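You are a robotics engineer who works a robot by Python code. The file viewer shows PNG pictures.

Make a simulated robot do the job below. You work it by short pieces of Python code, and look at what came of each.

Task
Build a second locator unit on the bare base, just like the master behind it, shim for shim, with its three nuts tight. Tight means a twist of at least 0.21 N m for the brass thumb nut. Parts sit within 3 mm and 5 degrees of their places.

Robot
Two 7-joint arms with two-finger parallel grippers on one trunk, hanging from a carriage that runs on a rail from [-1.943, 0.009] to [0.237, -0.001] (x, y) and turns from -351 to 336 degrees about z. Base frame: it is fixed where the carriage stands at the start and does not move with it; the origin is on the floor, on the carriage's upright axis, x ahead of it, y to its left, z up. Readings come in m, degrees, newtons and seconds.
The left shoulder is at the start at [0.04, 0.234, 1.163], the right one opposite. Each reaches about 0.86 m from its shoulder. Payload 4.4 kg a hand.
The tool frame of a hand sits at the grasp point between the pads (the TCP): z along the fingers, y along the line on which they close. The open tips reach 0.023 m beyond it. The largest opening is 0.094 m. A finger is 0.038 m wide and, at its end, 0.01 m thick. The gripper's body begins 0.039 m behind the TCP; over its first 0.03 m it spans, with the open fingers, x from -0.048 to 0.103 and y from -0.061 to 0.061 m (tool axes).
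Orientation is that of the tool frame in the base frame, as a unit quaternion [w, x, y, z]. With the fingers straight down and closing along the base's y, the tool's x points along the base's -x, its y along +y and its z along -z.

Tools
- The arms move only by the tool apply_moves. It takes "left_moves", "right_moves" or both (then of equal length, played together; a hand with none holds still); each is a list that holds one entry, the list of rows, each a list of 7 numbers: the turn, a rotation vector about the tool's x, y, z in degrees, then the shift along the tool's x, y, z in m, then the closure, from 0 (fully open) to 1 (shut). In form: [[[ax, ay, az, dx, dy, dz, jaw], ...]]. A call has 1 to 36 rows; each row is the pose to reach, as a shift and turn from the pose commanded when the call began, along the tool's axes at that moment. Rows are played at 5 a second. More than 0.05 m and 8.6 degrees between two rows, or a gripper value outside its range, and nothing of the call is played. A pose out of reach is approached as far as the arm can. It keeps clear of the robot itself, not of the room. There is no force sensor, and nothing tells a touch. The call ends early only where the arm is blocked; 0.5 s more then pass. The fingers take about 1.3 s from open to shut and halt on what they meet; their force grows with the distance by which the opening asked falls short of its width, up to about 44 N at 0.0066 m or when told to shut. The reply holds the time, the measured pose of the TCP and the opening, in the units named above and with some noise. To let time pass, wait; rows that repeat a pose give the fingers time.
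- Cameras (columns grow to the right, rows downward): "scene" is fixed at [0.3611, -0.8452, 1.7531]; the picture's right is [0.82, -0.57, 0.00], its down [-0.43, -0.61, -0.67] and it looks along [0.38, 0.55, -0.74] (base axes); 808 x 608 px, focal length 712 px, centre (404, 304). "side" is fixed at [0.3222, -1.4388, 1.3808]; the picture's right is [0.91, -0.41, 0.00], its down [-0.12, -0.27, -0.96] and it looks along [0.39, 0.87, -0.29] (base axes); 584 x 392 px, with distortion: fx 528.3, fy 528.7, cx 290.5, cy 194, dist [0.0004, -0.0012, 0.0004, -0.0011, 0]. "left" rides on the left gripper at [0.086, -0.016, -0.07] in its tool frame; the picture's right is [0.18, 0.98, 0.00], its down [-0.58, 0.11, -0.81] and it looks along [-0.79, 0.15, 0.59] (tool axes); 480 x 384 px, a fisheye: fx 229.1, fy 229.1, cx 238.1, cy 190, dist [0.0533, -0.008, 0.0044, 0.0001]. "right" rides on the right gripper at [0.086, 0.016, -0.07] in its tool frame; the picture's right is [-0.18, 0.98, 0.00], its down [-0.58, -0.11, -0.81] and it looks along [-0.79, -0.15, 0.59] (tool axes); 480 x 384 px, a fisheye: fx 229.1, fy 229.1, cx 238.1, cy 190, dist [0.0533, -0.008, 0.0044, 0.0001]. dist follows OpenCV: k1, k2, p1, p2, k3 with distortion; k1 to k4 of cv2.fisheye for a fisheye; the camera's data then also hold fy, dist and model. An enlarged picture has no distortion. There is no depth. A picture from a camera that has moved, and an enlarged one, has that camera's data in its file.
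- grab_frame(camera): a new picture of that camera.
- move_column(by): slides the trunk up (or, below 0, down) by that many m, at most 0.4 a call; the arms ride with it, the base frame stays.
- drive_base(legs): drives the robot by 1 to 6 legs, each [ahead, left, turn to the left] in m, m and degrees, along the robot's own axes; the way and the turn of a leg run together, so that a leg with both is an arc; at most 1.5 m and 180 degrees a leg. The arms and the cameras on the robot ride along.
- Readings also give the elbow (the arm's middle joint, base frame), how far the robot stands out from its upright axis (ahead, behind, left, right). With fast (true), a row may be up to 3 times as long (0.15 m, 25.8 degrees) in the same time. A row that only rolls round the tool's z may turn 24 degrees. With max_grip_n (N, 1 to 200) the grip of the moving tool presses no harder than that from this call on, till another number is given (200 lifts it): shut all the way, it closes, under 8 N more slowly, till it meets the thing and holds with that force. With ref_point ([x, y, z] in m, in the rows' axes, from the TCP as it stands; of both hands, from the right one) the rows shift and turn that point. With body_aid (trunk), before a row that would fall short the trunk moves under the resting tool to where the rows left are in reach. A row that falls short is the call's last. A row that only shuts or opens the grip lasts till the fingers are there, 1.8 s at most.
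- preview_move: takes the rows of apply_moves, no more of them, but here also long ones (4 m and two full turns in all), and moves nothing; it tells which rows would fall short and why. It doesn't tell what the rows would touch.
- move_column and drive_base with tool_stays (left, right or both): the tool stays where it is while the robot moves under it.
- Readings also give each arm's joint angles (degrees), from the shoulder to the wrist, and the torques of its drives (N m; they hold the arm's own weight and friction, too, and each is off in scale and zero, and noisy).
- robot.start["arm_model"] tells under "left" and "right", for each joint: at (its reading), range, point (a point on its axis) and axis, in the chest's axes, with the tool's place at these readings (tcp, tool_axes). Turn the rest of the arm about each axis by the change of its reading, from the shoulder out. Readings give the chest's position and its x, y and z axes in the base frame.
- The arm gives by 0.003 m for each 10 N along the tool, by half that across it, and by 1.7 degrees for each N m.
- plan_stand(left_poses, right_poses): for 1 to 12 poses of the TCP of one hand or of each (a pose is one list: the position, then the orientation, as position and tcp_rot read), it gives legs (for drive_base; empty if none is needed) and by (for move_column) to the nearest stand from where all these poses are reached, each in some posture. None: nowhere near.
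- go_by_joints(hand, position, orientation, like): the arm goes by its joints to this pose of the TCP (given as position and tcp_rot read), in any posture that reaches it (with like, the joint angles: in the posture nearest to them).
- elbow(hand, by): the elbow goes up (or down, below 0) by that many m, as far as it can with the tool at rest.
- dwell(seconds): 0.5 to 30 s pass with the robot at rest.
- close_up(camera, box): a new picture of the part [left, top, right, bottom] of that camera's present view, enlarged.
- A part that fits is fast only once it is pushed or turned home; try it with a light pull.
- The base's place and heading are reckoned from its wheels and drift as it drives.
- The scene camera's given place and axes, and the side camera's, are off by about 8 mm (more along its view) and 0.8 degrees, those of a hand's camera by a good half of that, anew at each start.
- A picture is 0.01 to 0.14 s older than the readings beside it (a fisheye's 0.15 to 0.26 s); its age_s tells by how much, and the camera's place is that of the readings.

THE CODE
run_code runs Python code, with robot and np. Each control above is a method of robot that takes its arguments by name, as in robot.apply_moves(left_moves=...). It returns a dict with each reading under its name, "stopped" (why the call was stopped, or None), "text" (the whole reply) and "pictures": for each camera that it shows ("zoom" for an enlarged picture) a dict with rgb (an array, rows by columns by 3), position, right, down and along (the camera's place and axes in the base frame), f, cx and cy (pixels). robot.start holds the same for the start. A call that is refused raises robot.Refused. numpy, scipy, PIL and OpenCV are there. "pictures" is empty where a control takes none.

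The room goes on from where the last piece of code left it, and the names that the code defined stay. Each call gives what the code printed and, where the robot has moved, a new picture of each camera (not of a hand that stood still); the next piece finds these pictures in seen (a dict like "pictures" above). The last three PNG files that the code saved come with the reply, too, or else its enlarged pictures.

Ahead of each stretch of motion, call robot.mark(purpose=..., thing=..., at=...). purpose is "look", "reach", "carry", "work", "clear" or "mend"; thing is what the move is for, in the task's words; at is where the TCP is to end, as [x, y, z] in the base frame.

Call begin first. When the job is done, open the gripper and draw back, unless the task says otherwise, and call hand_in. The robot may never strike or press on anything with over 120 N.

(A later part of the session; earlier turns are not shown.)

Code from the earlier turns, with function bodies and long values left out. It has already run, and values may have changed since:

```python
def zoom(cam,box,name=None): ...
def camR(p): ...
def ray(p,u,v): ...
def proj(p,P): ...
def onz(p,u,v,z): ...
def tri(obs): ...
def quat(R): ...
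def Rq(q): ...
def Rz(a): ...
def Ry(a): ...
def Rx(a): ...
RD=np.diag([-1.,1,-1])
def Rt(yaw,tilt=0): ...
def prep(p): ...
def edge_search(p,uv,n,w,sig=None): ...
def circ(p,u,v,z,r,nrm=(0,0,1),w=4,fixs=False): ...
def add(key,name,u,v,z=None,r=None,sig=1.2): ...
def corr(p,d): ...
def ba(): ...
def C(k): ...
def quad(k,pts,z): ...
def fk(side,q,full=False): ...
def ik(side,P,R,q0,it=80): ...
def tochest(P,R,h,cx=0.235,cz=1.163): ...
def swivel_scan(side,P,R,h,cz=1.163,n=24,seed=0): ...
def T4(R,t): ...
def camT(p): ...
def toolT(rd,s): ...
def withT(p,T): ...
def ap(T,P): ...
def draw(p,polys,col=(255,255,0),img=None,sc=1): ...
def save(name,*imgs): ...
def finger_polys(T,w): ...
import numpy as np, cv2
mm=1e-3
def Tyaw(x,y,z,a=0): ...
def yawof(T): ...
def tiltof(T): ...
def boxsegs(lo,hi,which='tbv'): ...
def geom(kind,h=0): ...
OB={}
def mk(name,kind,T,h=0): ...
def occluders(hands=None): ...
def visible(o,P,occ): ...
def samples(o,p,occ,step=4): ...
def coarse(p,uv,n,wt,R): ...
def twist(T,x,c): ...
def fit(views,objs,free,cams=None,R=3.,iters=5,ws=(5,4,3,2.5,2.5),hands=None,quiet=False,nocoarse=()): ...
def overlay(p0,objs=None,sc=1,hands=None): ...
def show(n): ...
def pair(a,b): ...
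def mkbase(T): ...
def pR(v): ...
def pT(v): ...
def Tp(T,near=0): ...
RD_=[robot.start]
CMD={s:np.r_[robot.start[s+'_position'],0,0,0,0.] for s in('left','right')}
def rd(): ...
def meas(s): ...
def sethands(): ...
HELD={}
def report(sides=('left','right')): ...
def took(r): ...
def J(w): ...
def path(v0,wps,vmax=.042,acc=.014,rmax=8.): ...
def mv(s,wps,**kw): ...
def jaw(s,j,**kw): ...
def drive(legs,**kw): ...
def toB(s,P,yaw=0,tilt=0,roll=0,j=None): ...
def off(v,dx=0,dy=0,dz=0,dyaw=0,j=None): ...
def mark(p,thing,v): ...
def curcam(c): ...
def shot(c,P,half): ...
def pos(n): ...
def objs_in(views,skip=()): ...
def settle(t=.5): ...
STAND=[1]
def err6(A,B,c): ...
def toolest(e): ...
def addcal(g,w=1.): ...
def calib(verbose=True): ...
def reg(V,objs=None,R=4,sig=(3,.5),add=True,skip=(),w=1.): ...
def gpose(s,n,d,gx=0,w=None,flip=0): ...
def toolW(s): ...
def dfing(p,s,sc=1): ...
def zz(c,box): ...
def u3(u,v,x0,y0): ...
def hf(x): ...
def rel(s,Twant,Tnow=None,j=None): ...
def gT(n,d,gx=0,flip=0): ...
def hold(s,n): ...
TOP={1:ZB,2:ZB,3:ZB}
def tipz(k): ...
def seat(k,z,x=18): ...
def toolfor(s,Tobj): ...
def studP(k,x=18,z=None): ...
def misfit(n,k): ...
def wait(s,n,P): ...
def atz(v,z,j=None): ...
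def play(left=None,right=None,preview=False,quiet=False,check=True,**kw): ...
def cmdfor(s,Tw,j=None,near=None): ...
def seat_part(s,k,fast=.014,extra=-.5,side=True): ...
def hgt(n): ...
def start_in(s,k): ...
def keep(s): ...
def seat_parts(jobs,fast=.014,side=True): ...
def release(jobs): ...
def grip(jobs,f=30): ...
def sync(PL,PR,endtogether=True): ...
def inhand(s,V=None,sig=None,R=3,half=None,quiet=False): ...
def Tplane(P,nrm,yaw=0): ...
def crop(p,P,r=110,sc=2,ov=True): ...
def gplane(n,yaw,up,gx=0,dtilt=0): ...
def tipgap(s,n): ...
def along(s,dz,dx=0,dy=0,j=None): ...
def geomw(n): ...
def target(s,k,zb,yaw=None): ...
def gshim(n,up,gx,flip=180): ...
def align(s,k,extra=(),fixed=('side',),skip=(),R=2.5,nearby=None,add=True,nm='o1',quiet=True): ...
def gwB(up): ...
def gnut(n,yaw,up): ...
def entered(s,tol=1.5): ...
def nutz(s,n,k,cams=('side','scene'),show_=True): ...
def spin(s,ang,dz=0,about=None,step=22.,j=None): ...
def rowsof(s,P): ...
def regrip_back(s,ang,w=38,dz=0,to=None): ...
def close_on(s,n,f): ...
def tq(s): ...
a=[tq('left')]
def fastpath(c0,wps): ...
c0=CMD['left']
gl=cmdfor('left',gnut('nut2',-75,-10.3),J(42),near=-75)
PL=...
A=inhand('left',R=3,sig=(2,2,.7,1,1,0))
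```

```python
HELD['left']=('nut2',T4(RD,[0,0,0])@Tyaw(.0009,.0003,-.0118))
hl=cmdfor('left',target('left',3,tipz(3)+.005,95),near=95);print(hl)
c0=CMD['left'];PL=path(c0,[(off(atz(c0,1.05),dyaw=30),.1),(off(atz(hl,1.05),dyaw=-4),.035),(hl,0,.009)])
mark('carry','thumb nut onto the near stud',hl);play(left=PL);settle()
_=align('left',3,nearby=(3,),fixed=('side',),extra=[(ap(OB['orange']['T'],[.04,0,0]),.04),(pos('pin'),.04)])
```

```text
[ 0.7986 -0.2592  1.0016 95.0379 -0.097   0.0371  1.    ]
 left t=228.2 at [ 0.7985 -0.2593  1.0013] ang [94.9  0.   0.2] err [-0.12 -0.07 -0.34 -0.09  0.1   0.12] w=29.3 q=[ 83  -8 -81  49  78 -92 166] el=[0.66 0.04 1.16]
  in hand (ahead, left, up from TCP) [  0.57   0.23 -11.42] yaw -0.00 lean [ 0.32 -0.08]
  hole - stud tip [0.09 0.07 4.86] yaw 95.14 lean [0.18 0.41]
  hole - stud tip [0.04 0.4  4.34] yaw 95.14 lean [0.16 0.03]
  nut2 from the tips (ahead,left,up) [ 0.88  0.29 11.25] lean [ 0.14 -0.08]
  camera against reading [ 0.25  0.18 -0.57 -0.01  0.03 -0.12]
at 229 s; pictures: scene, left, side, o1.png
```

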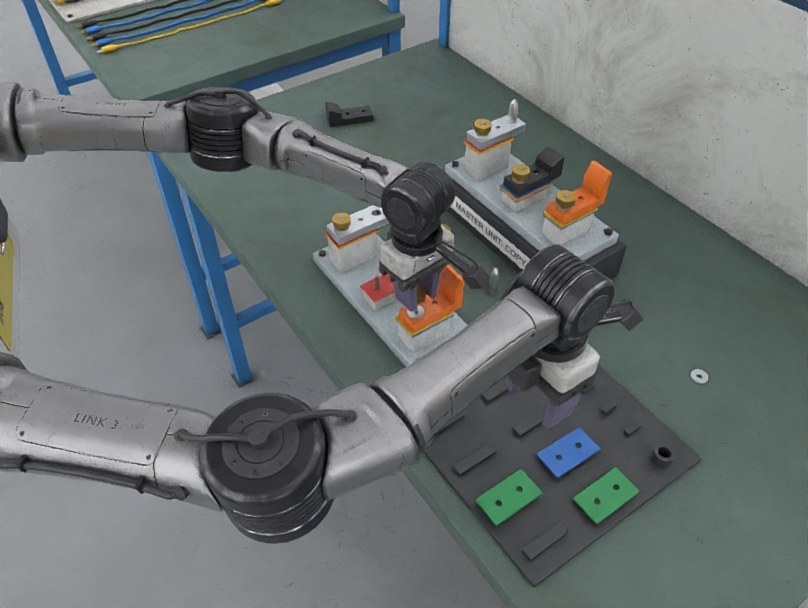

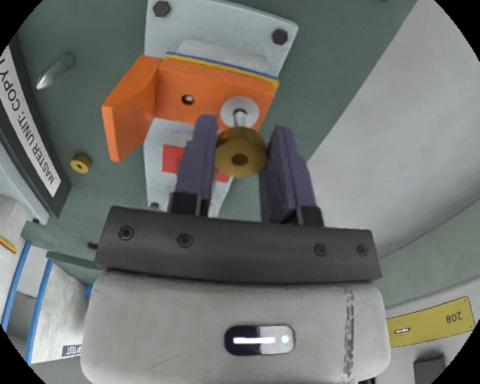

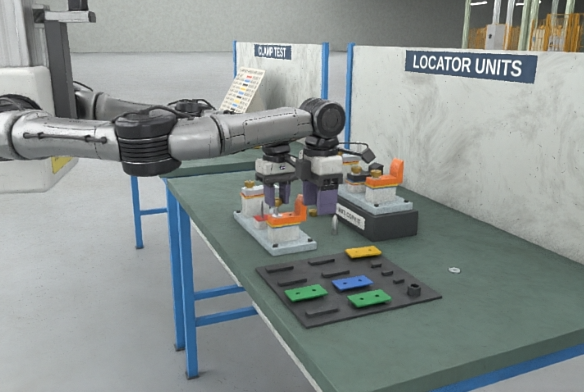

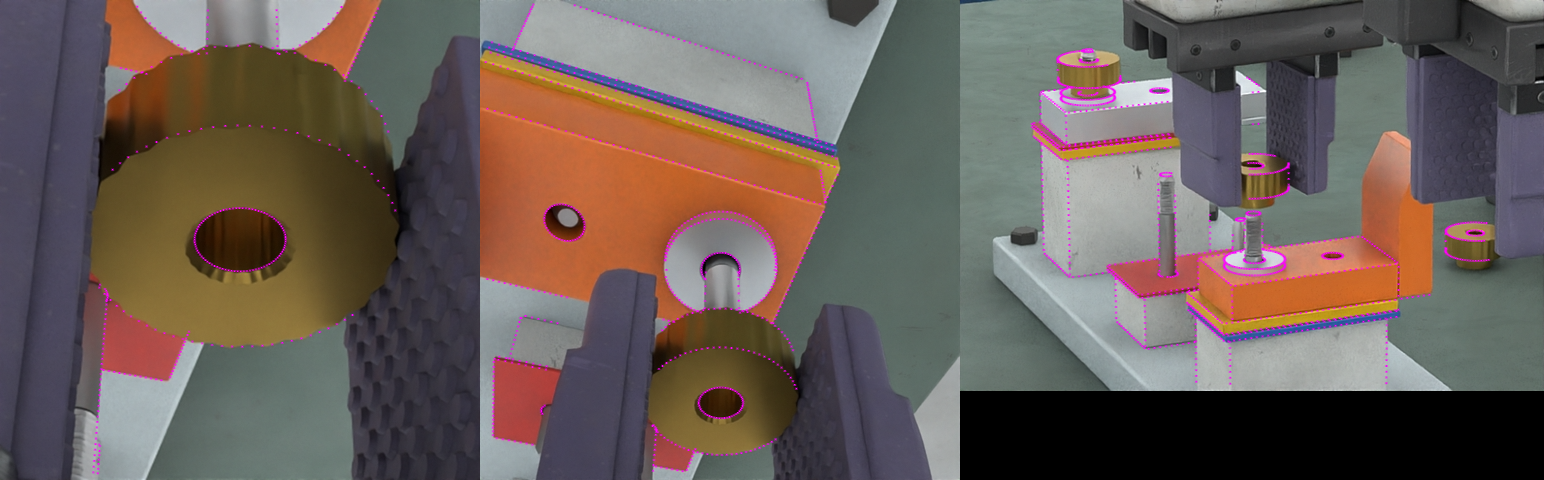

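```python
def nut_on(s,k,cams=('side',)):
    n=HELD[s][0];v,_=start_in(s,k);v[3]=CMD[s][3];mark('carry','thumb nut',off(v,dz=-17))
    mv(s,[(off(v,dz=1.5),.001,.003),(off(v,dz=-5),0,.003)])
    ok,V=entered(s);ez=meas(s)[2]-CMD[s][2]
    if not ok or ez>.003: save('o1',overlay(V[0]));raise RuntimeError('not entered')
    mv(s,[(off(v,dz=-13),0,.005),(off(v,dz=-17.1),0,.002)]);nutz(s,n,k,cams,False)
    mark('work','thumb nut',CMD[s]);a=HELD[s][1][:3,3].copy();c=CMD[s][:3]+pR(CMD[s])@np.r_[a[:2],0]
    play(**{s:spin(s,-330,dz=-1.15,about=a)});print('  torque',tq(s));regrip_back(s,330,to=c[:2])
    OB[n]['T']=Tyaw(*studP(k,0)[:2],tipz(k)+.0003);nutz(s,n,k,cams)
nut_on('left',3)
```

```text
correction [-0.11 -0.4  -4.34  0.24 -0.12 -0.08]
 left t=229.8 at [ 0.7992 -0.2599  0.9911] ang [94.9  0.1  0.1] err [ 0.68 -0.27 -1.2  -0.09  0.3   0.12] w=29.3 q=[ 82  -8 -82  48  78 -92 166] el=[0.66 0.04 1.15]
  in hand (ahead, left, up from TCP) [  0.61   0.24 -11.45] yaw 0.08 lean [ 0.29 -0.08]
  slip across the view [-0.02  0.   -0.02] turn [-0.   0.2  0. ]
 left t=230.8 at [ 0.7983 -0.2589  0.98  ] ang [94.9  0.1  0.1] err [-0.22  0.73 -0.2  -0.09  0.3   0.12] w=29.3 q=[ 81  -8 -82  48  77 -91 166] el=[0.66 0.04 1.14]
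  hole - stud tip [ -0.26   0.35 -16.32] yaw 95.29 lean [ 0.53 -0.25]
  nut top below stud tip -0.98 mm, underside over washer 4.14 mm
 left t=234.4 at [ 0.7983 -0.2604  0.9785] ang [-235.2   -0.2    0. ] err [-0.59 -1.07 -0.55 -0.22  0.06  0.09] w=29.3 q=[  84   -8  -90   48   85  -87 -164] el=[0.67 0.04 1.16]
  torque -0.31
 left t=238.8 at [ 0.7982 -0.2587  0.9776] ang [95.   0.2 -0. ] err [ 0.05  0.08 -1.45 -0.01  0.38  0.03] w=38.2 q=[ 80  -8 -82  48  76 -91 166] el=[0.66 0.04 1.14]
  hole - stud tip [ -0.12   0.02 -17.3 ] yaw 0.31 lean [ 0.08 -0.05]
  nut top below stud tip -0.00 mm, underside over washer 3.16 mm
at 239 s; pictures: scene, left, side, o1.png
```

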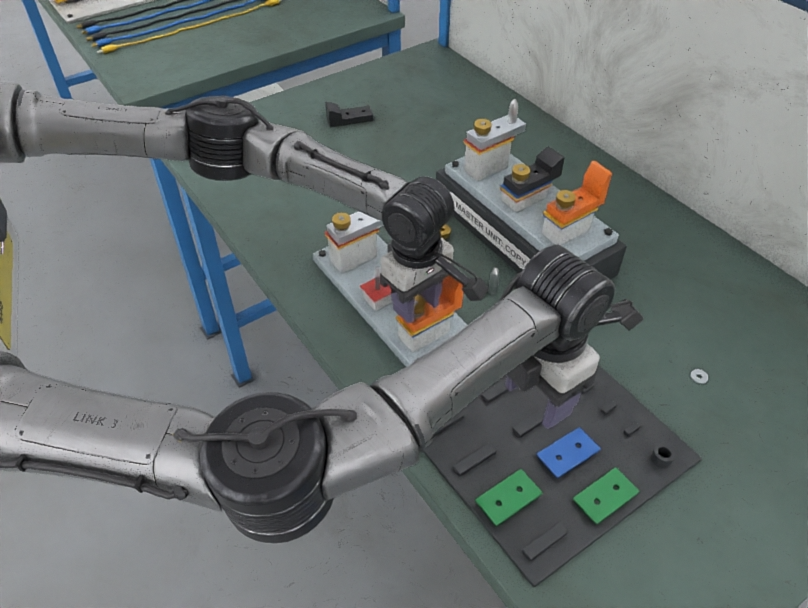

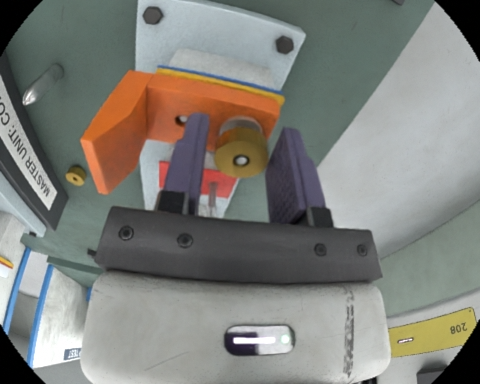

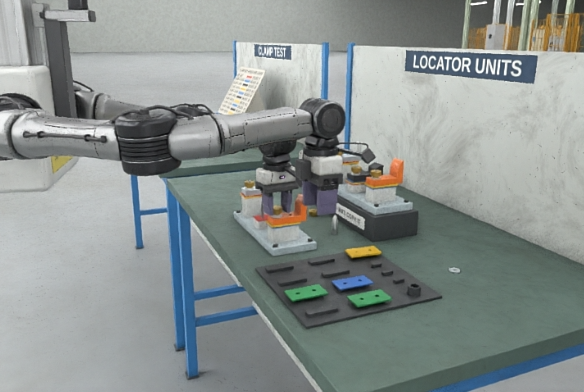

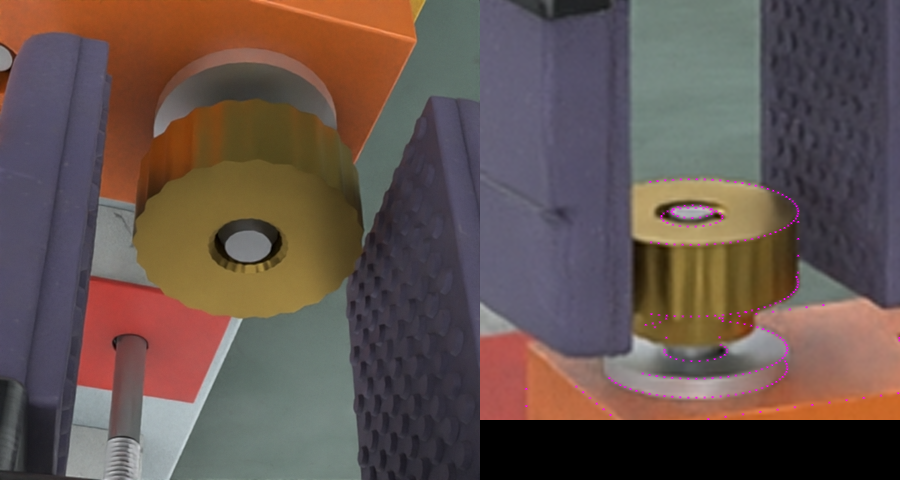

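```python
TQ0={'left':-.36,'right':-.117}
def nut_run(s,n,k,strokes=3,cams=('side',),goal=.33):
    for i in range(strokes):
        close_on(s,n,20);play(**{s:spin(s,-330,dz=-1.15)},quiet=True);d=abs(tq(s)-TQ0[s]);print('  stroke',i,'torque %.2f'%d,'w',rd()[s+'_gripper_width'])
        regrip_back(s,330)
    OB[n]['T']=Tyaw(*studP(k,0)[:2],tipz(k)-.0034);nutz(s,n,k,cams,False)
    close_on(s,n,20);w0=rd()[s+'_gripper_width'];tot=0;prev=0
    for a in (70,30,30,30,30,30,30,30,25,25):
        play(**{s:spin(s,-a,dz=-a/360*.8)},quiet=True);tot+=a;d=abs(tq(s)-TQ0[s])
        print('  ',tot,'torque %.2f'%d,'yaw err %.2f'%(meas(s)[3]-CMD[s][3]),'w',rd()[s+'_gripper_width'])
        if d>goal and prev>goal-.1: break
        prev=d
    settle();print('  at rest %.2f'%abs(tq(s)-TQ0[s]));nutz(s,n,k,cams)
nut_run('left','nut2',3)
```

```text
stroke 0 torque 0.05 w 0.0292
 left t=249.6 at [ 0.7976 -0.2577  0.9762] ang [95.1  0.2 -0. ] err [-0.55  1.08 -1.7   0.07  0.38  0.03] w=38.2 q=[ 80  -8 -82  48  77 -91 166] el=[0.66 0.04 1.14]
  stroke 1 torque 0.05 w 0.0292
 left t=260.0 at [ 0.7979 -0.2589  0.9778] ang [95.1  0.2 -0. ] err [-0.25 -0.12  1.05  0.07  0.38  0.03] w=38.3 q=[ 82  -8 -84  48  80 -90 166] el=[0.66 0.04 1.15]
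  stroke 2 torque 0.01 w 0.0293
 left t=269.0 at [ 0.7987 -0.2592  0.9754] ang [95.3 -0.2  0.2] err [ 0.55 -0.42 -0.2   0.23  0.06  0.21] w=38.4 q=[ 80  -8 -81  48  76 -91 166] el=[0.66 0.04 1.14]
  hole - stud tip [ -0.1    0.05 -20.83] yaw 0.31 lean [-0.07 -0.14]
  nut top below stud tip 3.53 mm, underside over washer -0.37 mm
   70 torque 0.07 yaw err -0.22 w 0.0291
   100 torque 0.21 yaw err -0.08 w 0.0291
   130 torque 0.22 yaw err -0.06 w 0.0291
   160 torque 0.18 yaw err -0.13 w 0.0291
   190 torque 0.35 yaw err 0.18 w 0.0287
   220 torque 0.40 yaw err 0.14 w 0.0287
  at rest 0.09
  hole - stud tip [  0.05   0.31 -21.49] yaw -124.60 lean [-0.    0.31]
  nut top below stud tip 4.19 mm, underside over washer -1.03 mm
at 277 s; pictures: scene, left, side, o1.png
```

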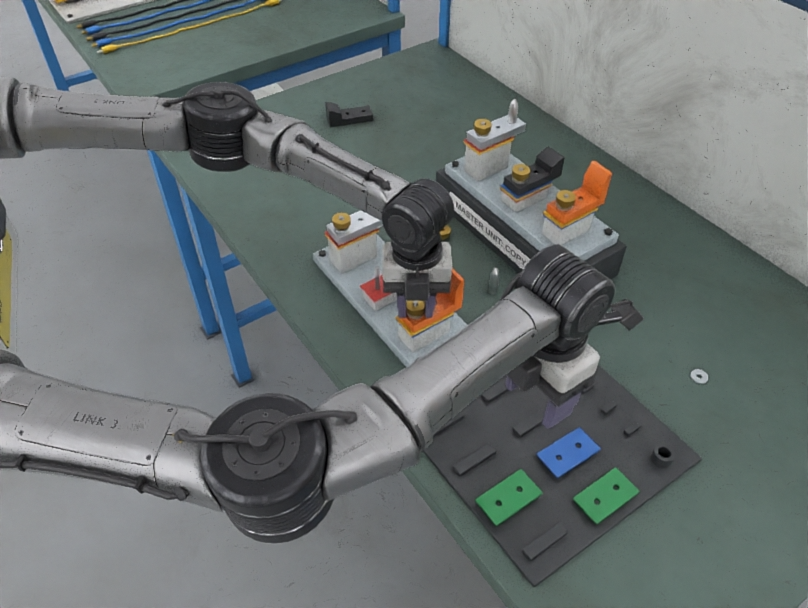

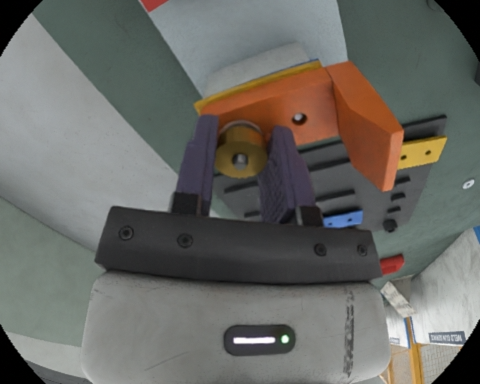

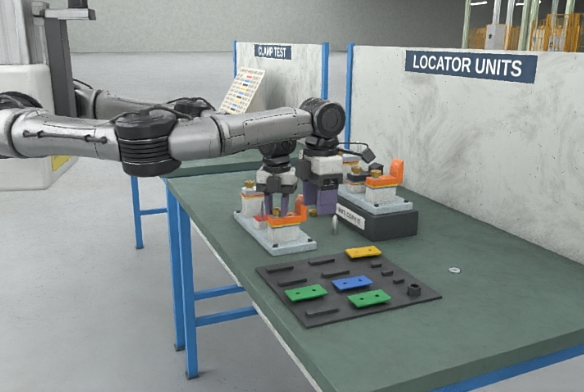

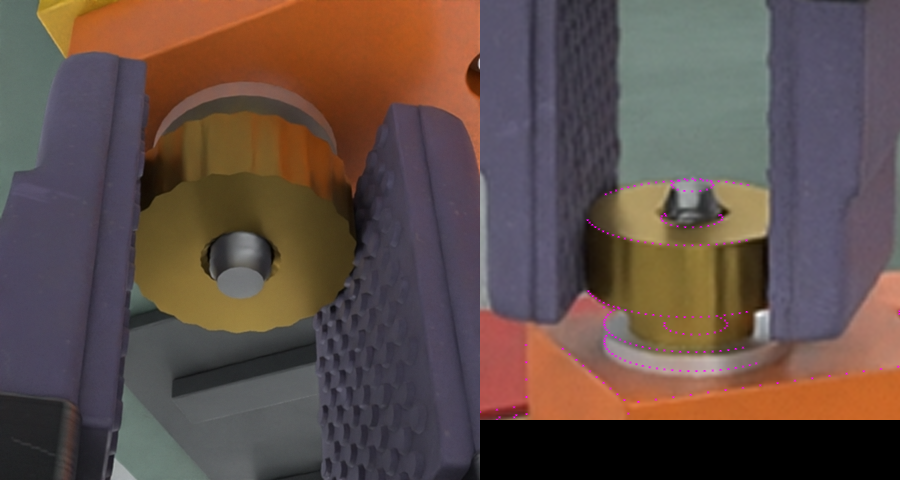

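```python
for a in (15,15,15):
    play(left=spin('left',-a,step=8),quiet=True);print('torque %.2f'%abs(tq('left')-TQ0['left']),'yaw err %.2f'%(meas('left')[3]-CMD['left'][3]),'w',rd()['left_gripper_width'])
nutz('left','nut2',3,('side','scene'),False)
```

```text
torque 0.66 yaw err 0.67 w 0.0287
torque 0.38 yaw err 0.26 w 0.0292
torque 0.21 yaw err 0.17 w 0.0292
  hole - stud tip [ -0.16  -0.07 -21.13] yaw -169.51 lean [-0.41 -0.27]
  nut top below stud tip 3.83 mm, underside over washer -0.68 mm
at 279 s; pictures: scene, left, side, 598_zoom.png, 599_zoom.png, 600_zoom.png
```

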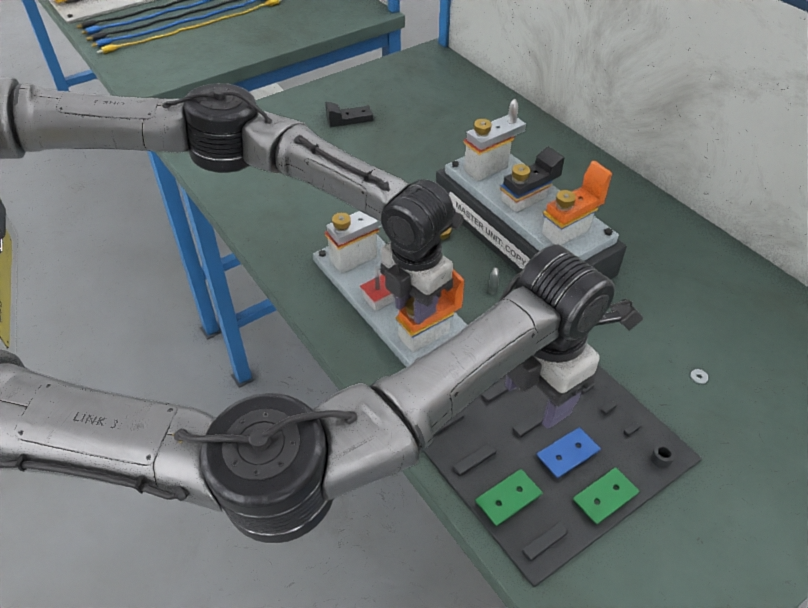

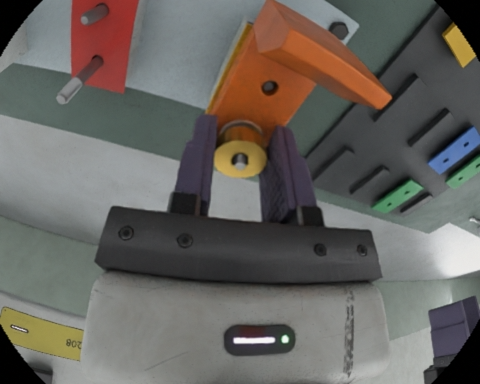

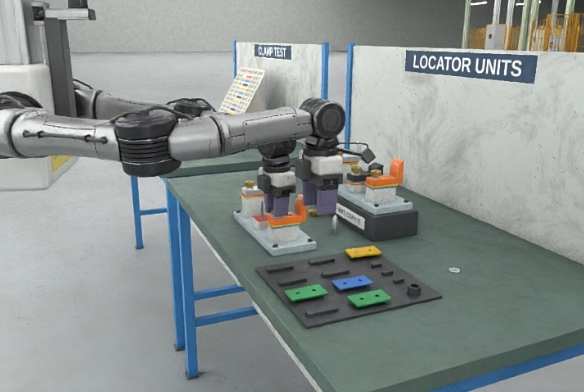

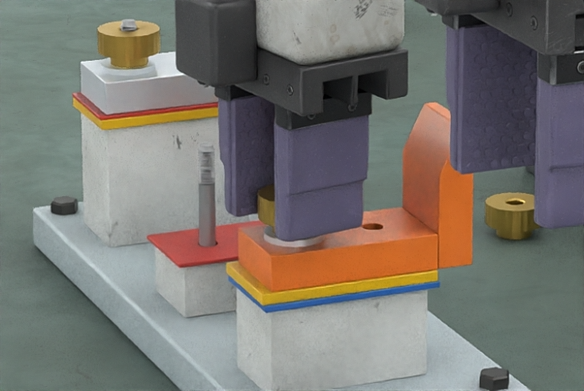

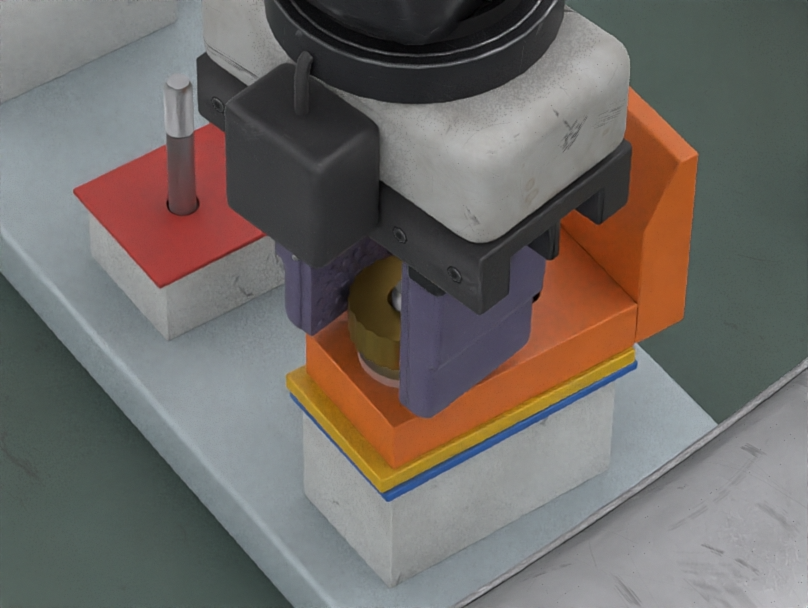

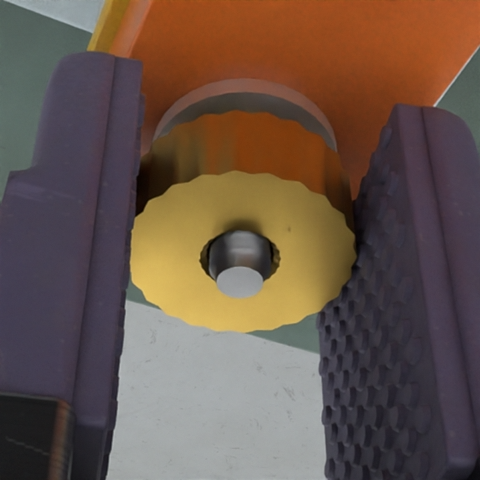

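```python
c0=CMD['left'];sb=np.r_[.72,.10,1.10,c0[3]+150,0,0,J(58)]
mark('clear','thumb nut',sb);play(left=[off(c0,j=J(42))],quiet=True);del HELD['left']
OB['nut2']['T']=Tyaw(*studP(3,0)[:2],tipz(3)-.004)
c0=CMD['left'];play(left=path(c0,[(off(c0,dz=70,dyaw=10),.03),(sb,)]))
def turn(a,stay=None):
    A=np.array(rd()['robot x, y, heading']);old={s:meas(s) for s in CMD}
    r=robot.drive_base(legs=[[0,0,a]],**({'tool_stays':stay} if stay else {}));took(r);settle();B=np.array(rd()['robot x, y, heading'])
    print('carriage',A,'->',B,rd()['chest position'],r.get('stopped'))
    for s in CMD:
        if stay in(s,'both'): continue
        c=np.array([.2336,-.0005,0]);CMD[s][:3]=c+Rz(B[2]-A[2])@(CMD[s][:3]-c);CMD[s][3]+=B[2]-A[2]
    STAND[0]+=1;report()
robot.mark(purpose='reach',thing='yellow shim',at=[.966,-.408,.897]);turn(30,'right')
```

```text
left t=285.2 at [0.7208 0.1009 1.0991] ang [-19.9  -0.    0. ] err [ 0.8   0.9  -0.9   0.04 -0.    0.  ] w=56.7 q=[  88   52  -77  120   95 -101   64] el=[0.65 0.41 1.2 ]
carriage [  0.2341   0.002  -15.4   ] -> [ 0.2347 -0.0029 14.5   ] [0.2324, -0.0023, 1.1987] None
 left t=290.3 at [0.605  0.33   1.0987] ang [10.   0.1 -0. ] err [-0.16  0.91 -1.3   0.05  0.11 -0.01] w=56.7 q=[  88   52  -77  120   95 -101   63] el=[0.39 0.57 1.2 ]
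 right t=290.3 at [ 0.7801 -0.5284  1.0701] ang [-179.9    0.1   -0.1] err [ 0.1   1.6   0.1   0.11  0.11 -0.11] w=54.2 q=[ 85  90 -80  88 -90  96  13] el=[ 0.46 -0.57  1.2 ]
at 290 s; pictures: scene, left, side
```

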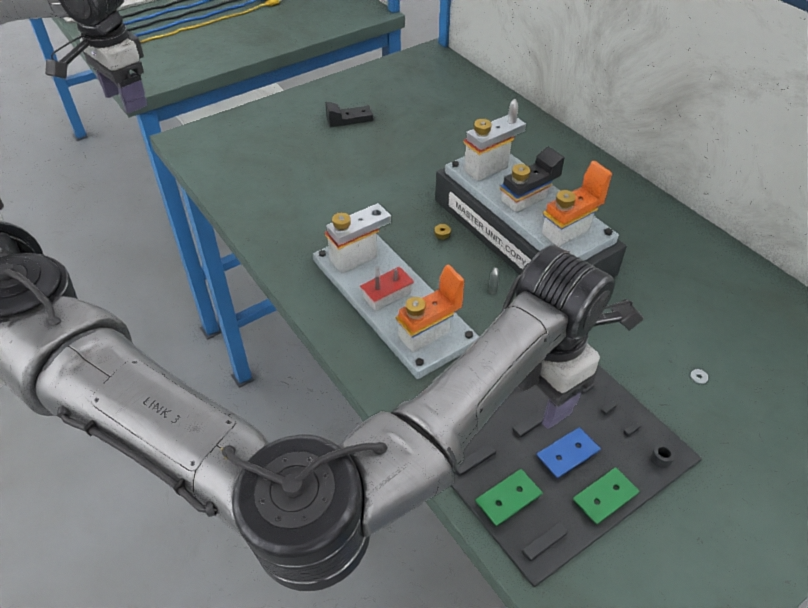

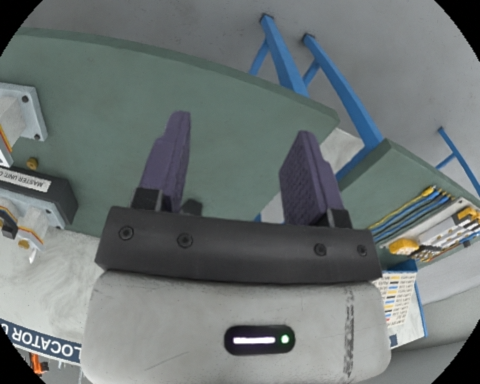

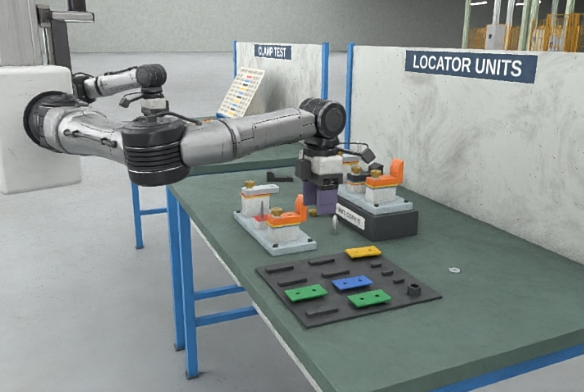

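```python
V=[shot('right',pos('g1'),.07),shot('right',pos('bl1'),.05),shot('right',pos('orange'),.07),shot('right',pos('g2'),.05)]
reg(V,R=5,sig=(4,.3));calib()
gr=cmdfor('right',gT('y3',5,flip=180),J(56),near=-180);c0=CMD['right']
PR=path(c0,[(atz(gr,1.0),.08),(off(gr,dz=12),0,.025),(gr,0,.006)])
mark('reach','yellow shim',gr);play(right=PR);print(rd()['chest position']);grip({'right':'y3'},f=25)
```

```text
right/bl1 n36 66%; right/g1 n190 99%; right/bl1 n110 77%; right/g1 n171 100%; right/mid n62 58%; right/orange n105 75%; right/y1 n63 85%; right/r1 n75 70%; right/bl2 n60 68%; right/nut2 n134 90%; right/base n68 77%; right/wA n68 66%; right/bl1 n45 86%; right/g1 n86 97%; right/g2 n111 82%
   right@165 d [ 1.3  -0.61  0.74 -0.01  0.32  0.03] sd [0.16 0.1  0.1  0.03 0.05 0.01]
 XH {'left': array([ 88.97, -17.45, -74.63]), 'right': array([ 92.31,  19.4 , -72.61])} G [ 2.96 -2.5  -3.32  0.1  -0.03  0.02]
  res left@89 [ 0.27  0.2   0.05 -0.01 -0.11 -0.03]
  res left@133 [ 0.13  0.07 -0.51 -0.01  0.04 -0.1 ]
  res right@165 [-0.   -0.03  0.48 -0.01  0.22  0.01]
 right t=293.2 at [ 0.9652 -0.404   0.8959] ang [-184.8    0.2    0.1] err [-0.78  2.   -1.1   0.08  0.21  0.02] w=56.0 q=[ 72  50 -80  42 -95  79  11] el=[ 0.64 -0.41  1.12]
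[0.2324, -0.0022, 1.1987]
 right t=294.5 at [ 0.9652 -0.404   0.896 ] ang [-184.8    0.2    0.1] err [-0.78  2.   -1.    0.08  0.21  0.02] w=43.6 q=[ 72  50 -80  42 -95  79  11] el=[ 0.64 -0.41  1.12]
  right/y3 n219 99%
   y3 d [-0.75  1.85 -0.87 -0.08  0.04  0.11] sd [0.14 0.06 0.16 0.29 0.13 0.1 ]
  in hand (ahead, left, up from TCP) [ -0.11   0.14 -17.87] yaw -179.98 lean [ 0.17 -0.06]
at 295 s; pictures: scene, right, side, o1.png
```

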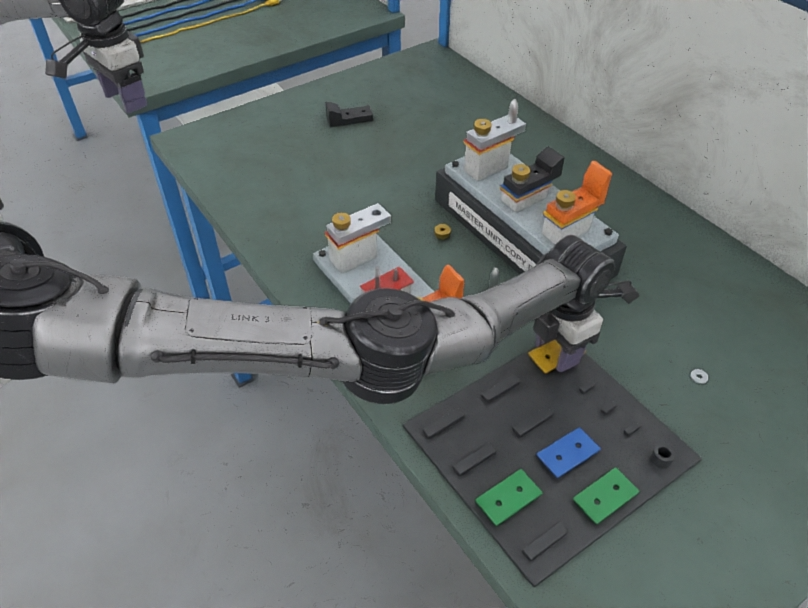

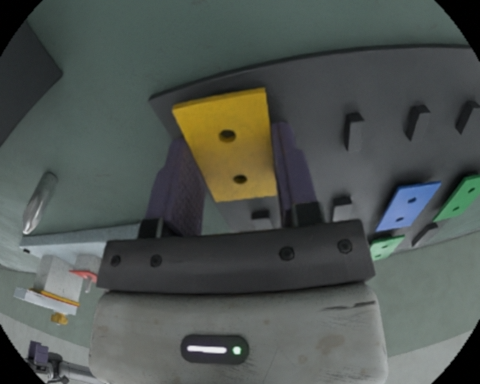

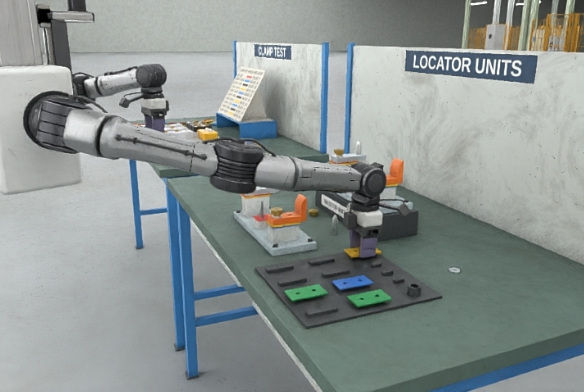

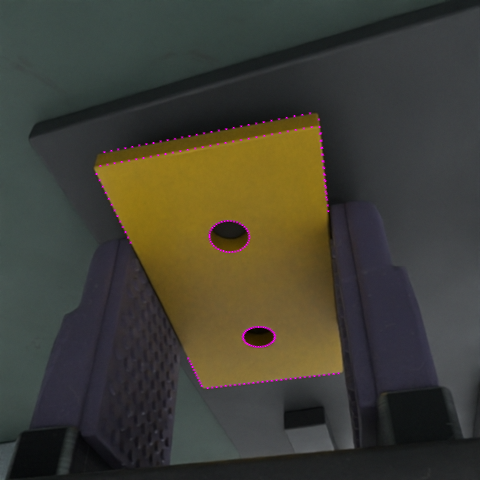

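```python
CMD['right'][:3]+=np.array([-.3,1.6,-.4])*mm
hr=cmdfor('right',target('right',2,tipz(2)+.005),near=-180)
c0=CMD['right'];PR=path(c0,[(atz(c0,1.04),.07),(atz(hr,1.04),.03),(hr,0,.012)])
mark('carry','yellow shim onto the middle studs',hr);play(right=PR);settle()
_=align('right',2);calib();show('r1')
```

```text
right t=298.0 at [ 0.816  -0.1511  0.9823] ang [-180.6    0.6    0.1] err [-0.76  0.17  0.36 -0.22  0.55  0.02] w=43.6 q=[ 80  53 -84 101 -96  89  63] el=[ 0.64 -0.43  1.15]
  in hand (ahead, left, up from TCP) [  0.05   0.07 -18.17] yaw 179.99 lean [0.09 0.12]
  hole - stud tip [0.62 2.39 5.64] [ 0.62  2.25 31.36] yaw -0.22 lean [0.27 0.01]
  hole - stud tip [0.73 2.1  5.78] [ 0.73  1.94 31.44] yaw -0.25 lean [ 0.38 -0.02]
  y3 from the tips (ahead,left,up) [0.03 0.08 4.85] lean [0.04 0.11]
  camera against reading [ 0.3   1.33  0.04 -0.1  -0.1  -0.07]
 XH {'left': array([ 88.96, -17.46, -74.63]), 'right': array([ 92.3 ,  19.4 , -72.62])} G [ 3.21 -1.83 -3.31  0.1  -0.03 -0.01]
  res left@133 [ 0.13  0.07 -0.51 -0.01  0.04 -0.1 ]
  res right@165 [-0.04 -0.72  0.48 -0.    0.23  0.04]
  res right@169 [ 0.04  0.67  0.03 -0.09 -0.09 -0.04]
  r1 at [ 820.53 -153.83  903.38] yaw -0.54 lean [0. 0.]
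at 299 s; pictures: scene, right, side, o1.png
```

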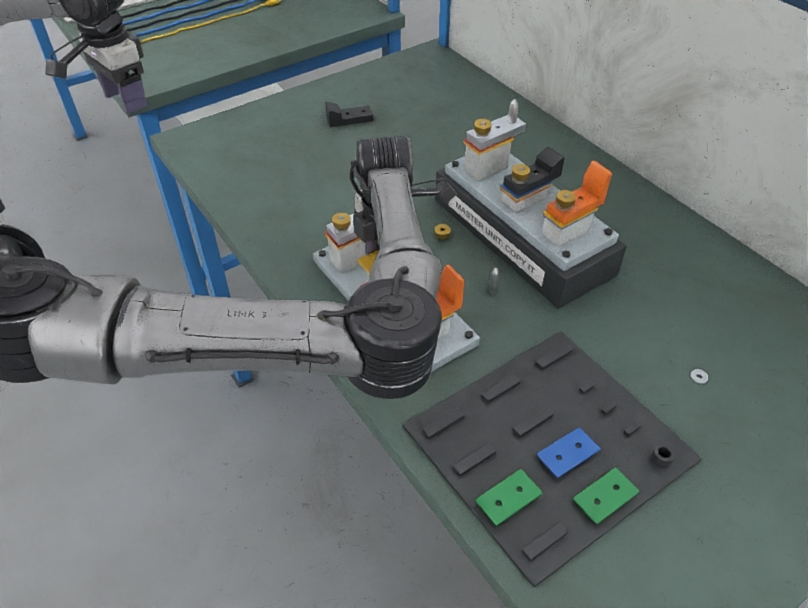

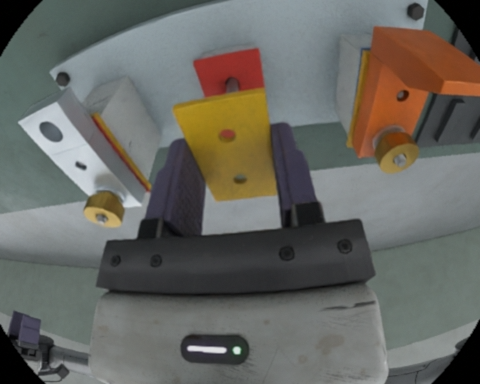

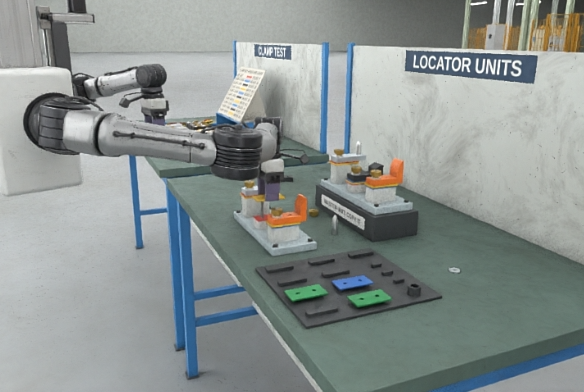

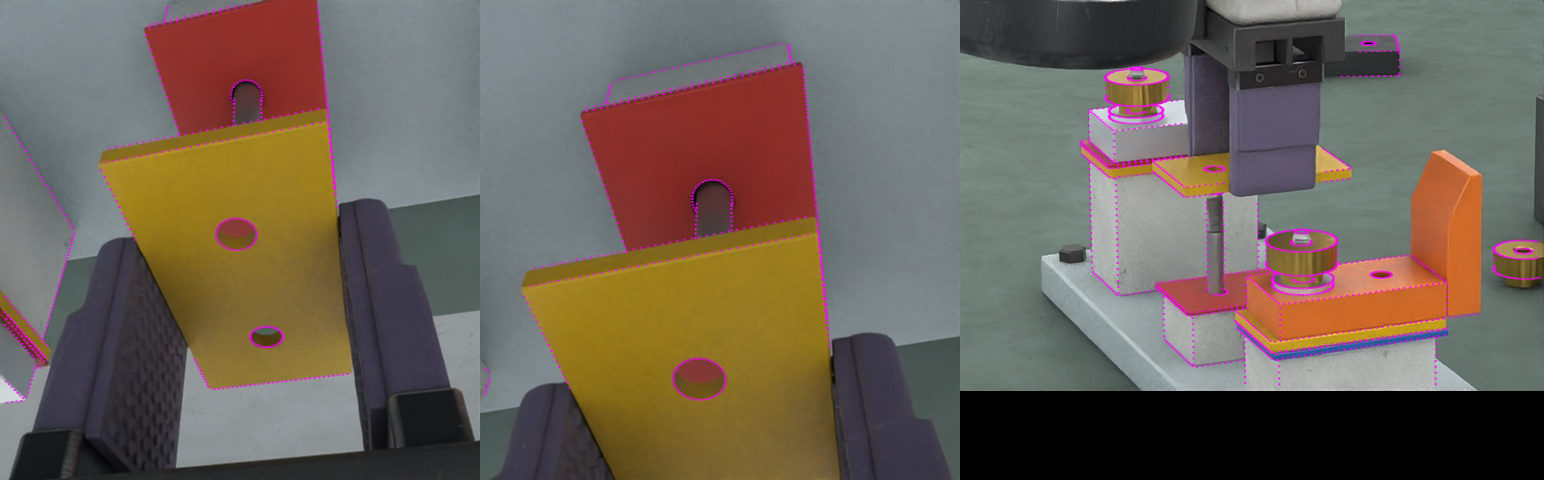

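```python
TOP[2]=.9034
seat_parts({'right':(2,.6)},fast=.012)
assert abs(pos('y3')[2]-.9081)<.003
release({'right':(54,2)})
gr=cmdfor('right',gT('bl1',4.0,flip=180),J(54),near=-180);c0=CMD['right']
PR=path(c0,[(atz(c0,1.045),.035),(atz(off(gr,dy=130),1.045),.08),(off(gr,dz=60),.03),(off(gr,dz=12),0,.02),(gr,0,.006)])
mark('reach','blue shim',gr);play(right=PR);grip({'right':'bl1'},f=25)
```

```text
correction [-0.9  -2.05 -5.66  0.25 -0.43 -0.08]
 right t=299.7 at [ 0.815  -0.1532  0.969 ] ang [-179.9   -0.     0. ] err [-0.87  0.13 -0.28  0.22  0.4  -0.01] w=43.6 q=[ 79  53 -85 102 -97  88  63] el=[ 0.64 -0.43  1.15]
  in hand (ahead, left, up from TCP) [  0.06   0.05 -18.19] yaw 179.99 lean [0.13 0.07]
  slip across the view [ 0.01 -0.02  0.  ] turn [-0.   0.1 -0. ]
 right t=301.1 at [ 0.8156 -0.1542  0.9302] ang [-179.9   -0.     0. ] err [-0.27 -0.87  0.98  0.22  0.4  -0.01] w=43.6 q=[  75   52  -86  100 -100   84   62] el=[ 0.64 -0.43  1.13]
  in hand (ahead, left, up from TCP) [  0.22   0.11 -18.33] yaw 179.99 lean [-0.05  0.31]
  slip across the view [-0.01  0.07  0.01] turn [ 0.2 -0.1 -0. ]
  y3 at [ 818.78 -156.13  908.74] yaw 0.09 lean [-0.07 -0.2 ]
 right t=306.3 at [ 0.8588 -0.5415  0.8955] ang [-181.4    0.1    0. ] err [ 1.13  0.79 -0.67 -0.06  0.09 -0.1 ] w=53.4 q=[ 67  73 -84  61 -88  73   3] el=[ 0.55 -0.52  1.15]
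 right t=307.5 at [ 0.8587 -0.5416  0.8954] ang [-181.4    0.1    0. ] err [ 1.03  0.69 -0.77 -0.06  0.09 -0.1 ] w=43.3 q=[ 67  73 -84  61 -88  73   3] el=[ 0.55 -0.52  1.15]
  right/bl1 n218 100%
   bl1 d [-0.08  0.7  -1.11 -2.02 -0.04  0.06] sd [0.15 0.06 0.17 0.28 0.13 0.1 ]
  in hand (ahead, left, up from TCP) [  1.08   0.05 -19.35] yaw -179.87 lean [ 0.18 -2.11]
at 308 s; pictures: scene, right, side, o1.png
```

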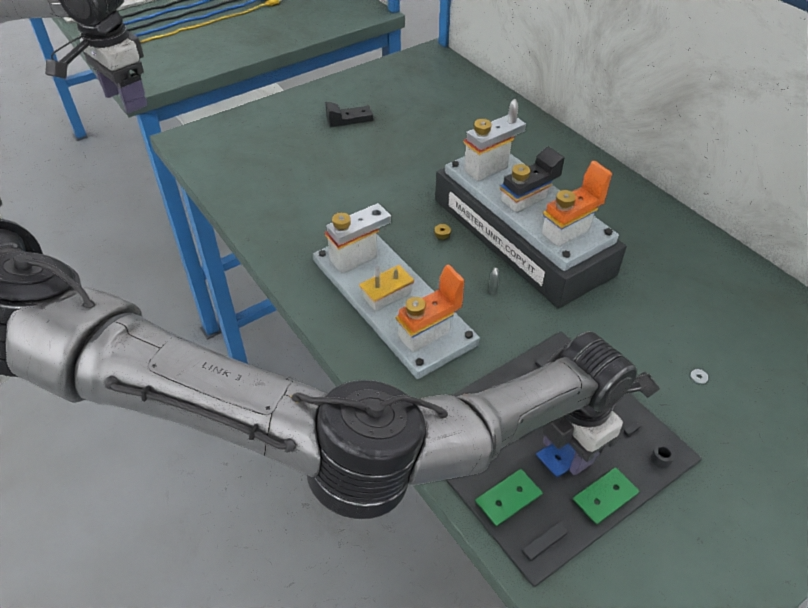

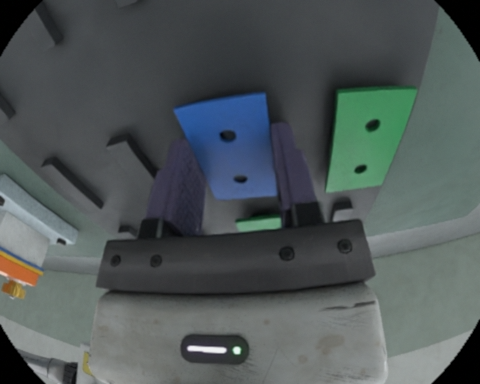

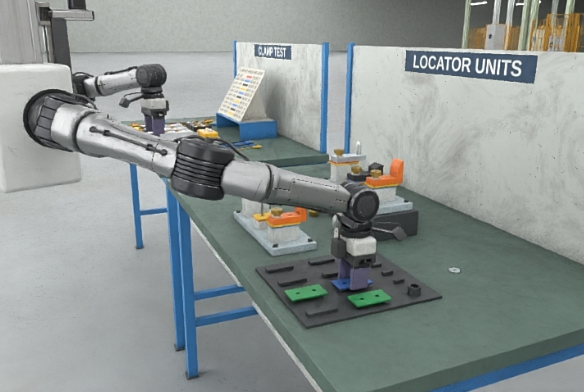

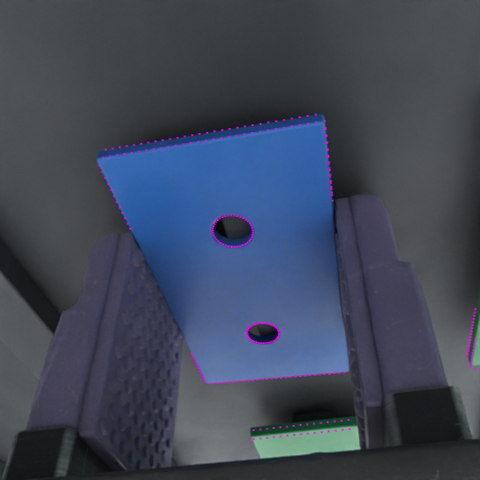

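```python
hr=cmdfor('right',target('right',2,tipz(2)+.005),near=-180)
c0=CMD['right'];PR=path(c0,[(atz(c0,1.04),.09),(atz(hr,1.04),.03),(hr,0,.012)])
mark('carry','blue shim onto the middle studs',hr);play(right=PR);settle()
_=align('right',2);calib();show('y3');print(TOP)
```

```text
right t=311.5 at [ 0.8161 -0.153   0.9824] ang [-180.5    0.3    0.1] err [-1.6  -0.96  1.09 -0.04  0.31  0.02] w=43.3 q=[ 78  53 -82 101 -97  90  63] el=[ 0.64 -0.43  1.15]
  in hand (ahead, left, up from TCP) [  1.31   0.02 -19.66] yaw -179.82 lean [ 0.11 -2.18]
  hole - stud tip [-0.94  0.36  5.83] [-0.94  0.34 31.71] yaw -0.04 lean [0.03 2.23]
  hole - stud tip [-0.94  0.5   5.85] [-0.94  0.43 31.74] yaw -0.10 lean [0.03 2.23]
  bl1 from the tips (ahead,left,up) [1.26 0.01 3.4 ] lean [ 0.14 -2.16]
  camera against reading [ 0.08  1.16 -0.24 -0.11 -0.16 -0.09]
 XH {'left': array([ 88.96, -17.46, -74.64]), 'right': array([ 92.29,  19.4 , -72.62])} G [ 3.28 -1.31 -3.32  0.09 -0.03 -0.03]
  res right@165 [ 0.02 -1.25  0.48  0.01  0.24  0.06]
  res right@169 [-0.02  0.16  0.04 -0.08 -0.08 -0.02]
  res right@176 [ 0.01  0.66 -0.23 -0.1  -0.15 -0.07]
  y3 at [ 819.52 -153.97  908.27] yaw -0.10 lean [0. 0.]
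{1: np.float64(0.9625199465353339), 2: 0.9081, 3: 0.9436}
at 312 s; pictures: scene, right, side, o1.png
```

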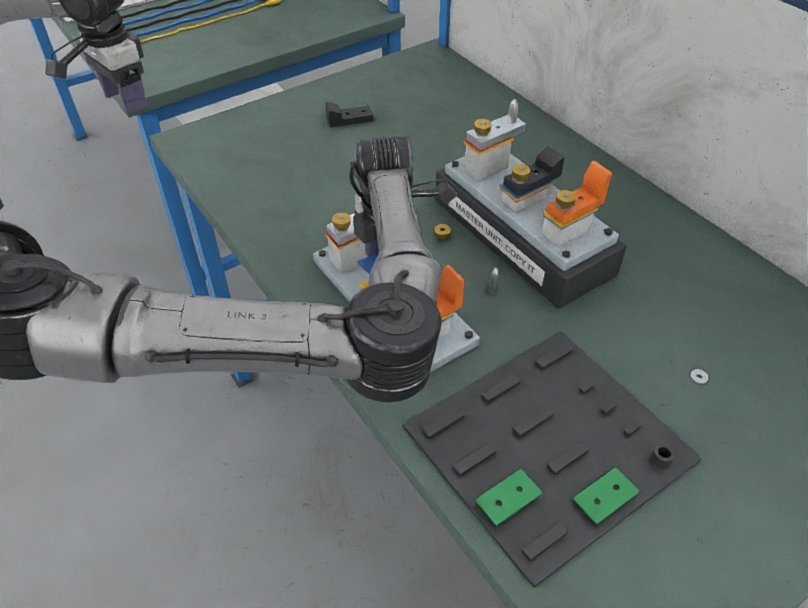

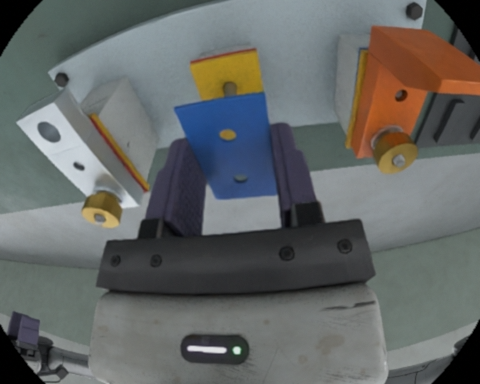

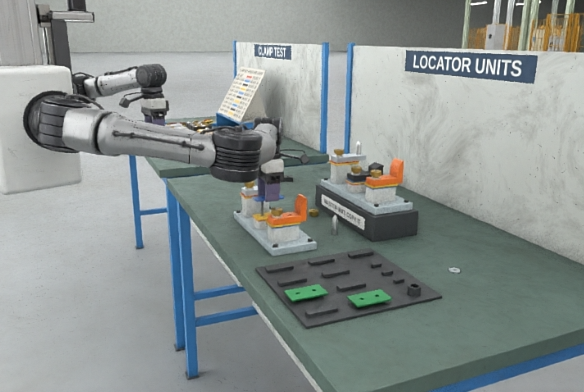

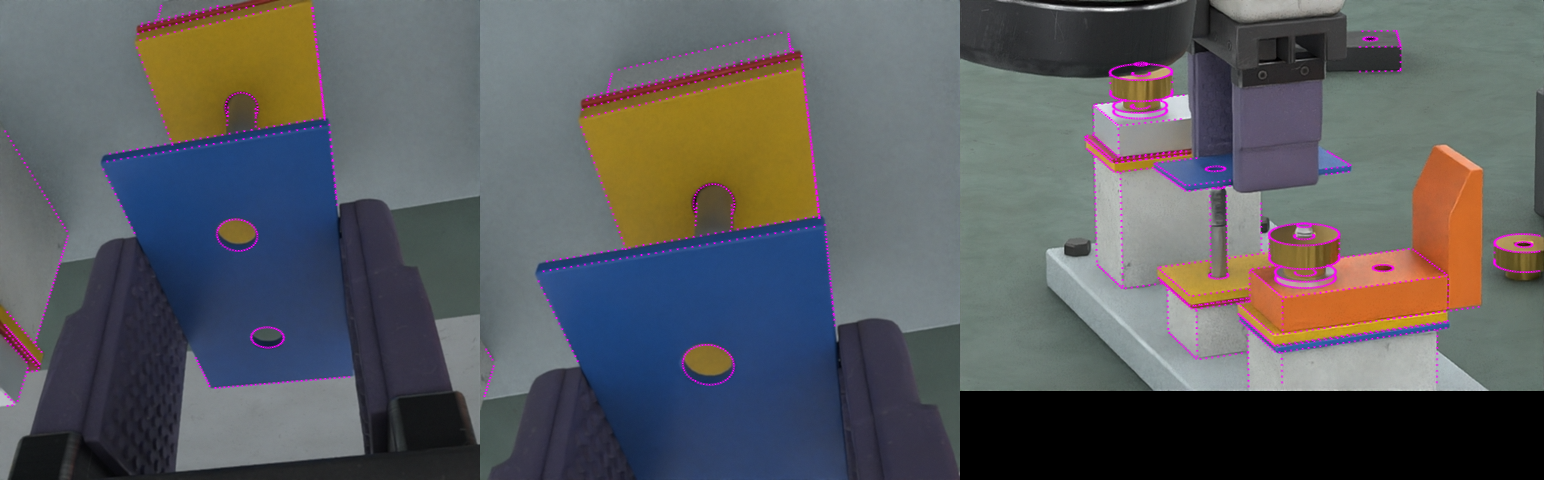

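```python
import inspect
seat_parts({'right':(2,1.5)},fast=.012)
```

```text
  correction [ 0.88 -0.6  -5.85  0.1  -0.16 -0.07]
 right t=313.1 at [ 0.8181 -0.1536  0.9689] ang [-180.6    0.5    0.1] err [-0.48 -0.96  0.44 -0.26  0.58  0.09] w=43.3 q=[ 77  53 -83 101 -98  88  63] el=[ 0.64 -0.43  1.15]
  in hand (ahead, left, up from TCP) [  1.26   0.02 -19.64] yaw -179.82 lean [ 0.19 -2.21]
  slip across the view [0.02 0.01 0.02] turn [-0.  0. -0.]
 right t=314.4 at [ 0.8178 -0.154   0.9359] ang [-180.5    0.2    0.1] err [-0.78 -1.36  1.89 -0.14  0.36  0.09] w=43.3 q=[  74   52  -84   99 -101   85   62] el=[ 0.64 -0.42  1.13]
  in hand (ahead, left, up from TCP) [  1.16   0.14 -19.56] yaw -179.71 lean [ 0.13 -1.97]
  slip across the view [0.01 0.11 0.04] turn [ 0.2 -0.  -0.1]
  bl1 at [ 819.73 -155.39  912.98] yaw -0.33 lean [0.07 2.18]
at 314 s; pictures: scene, right, side, o1.png
```

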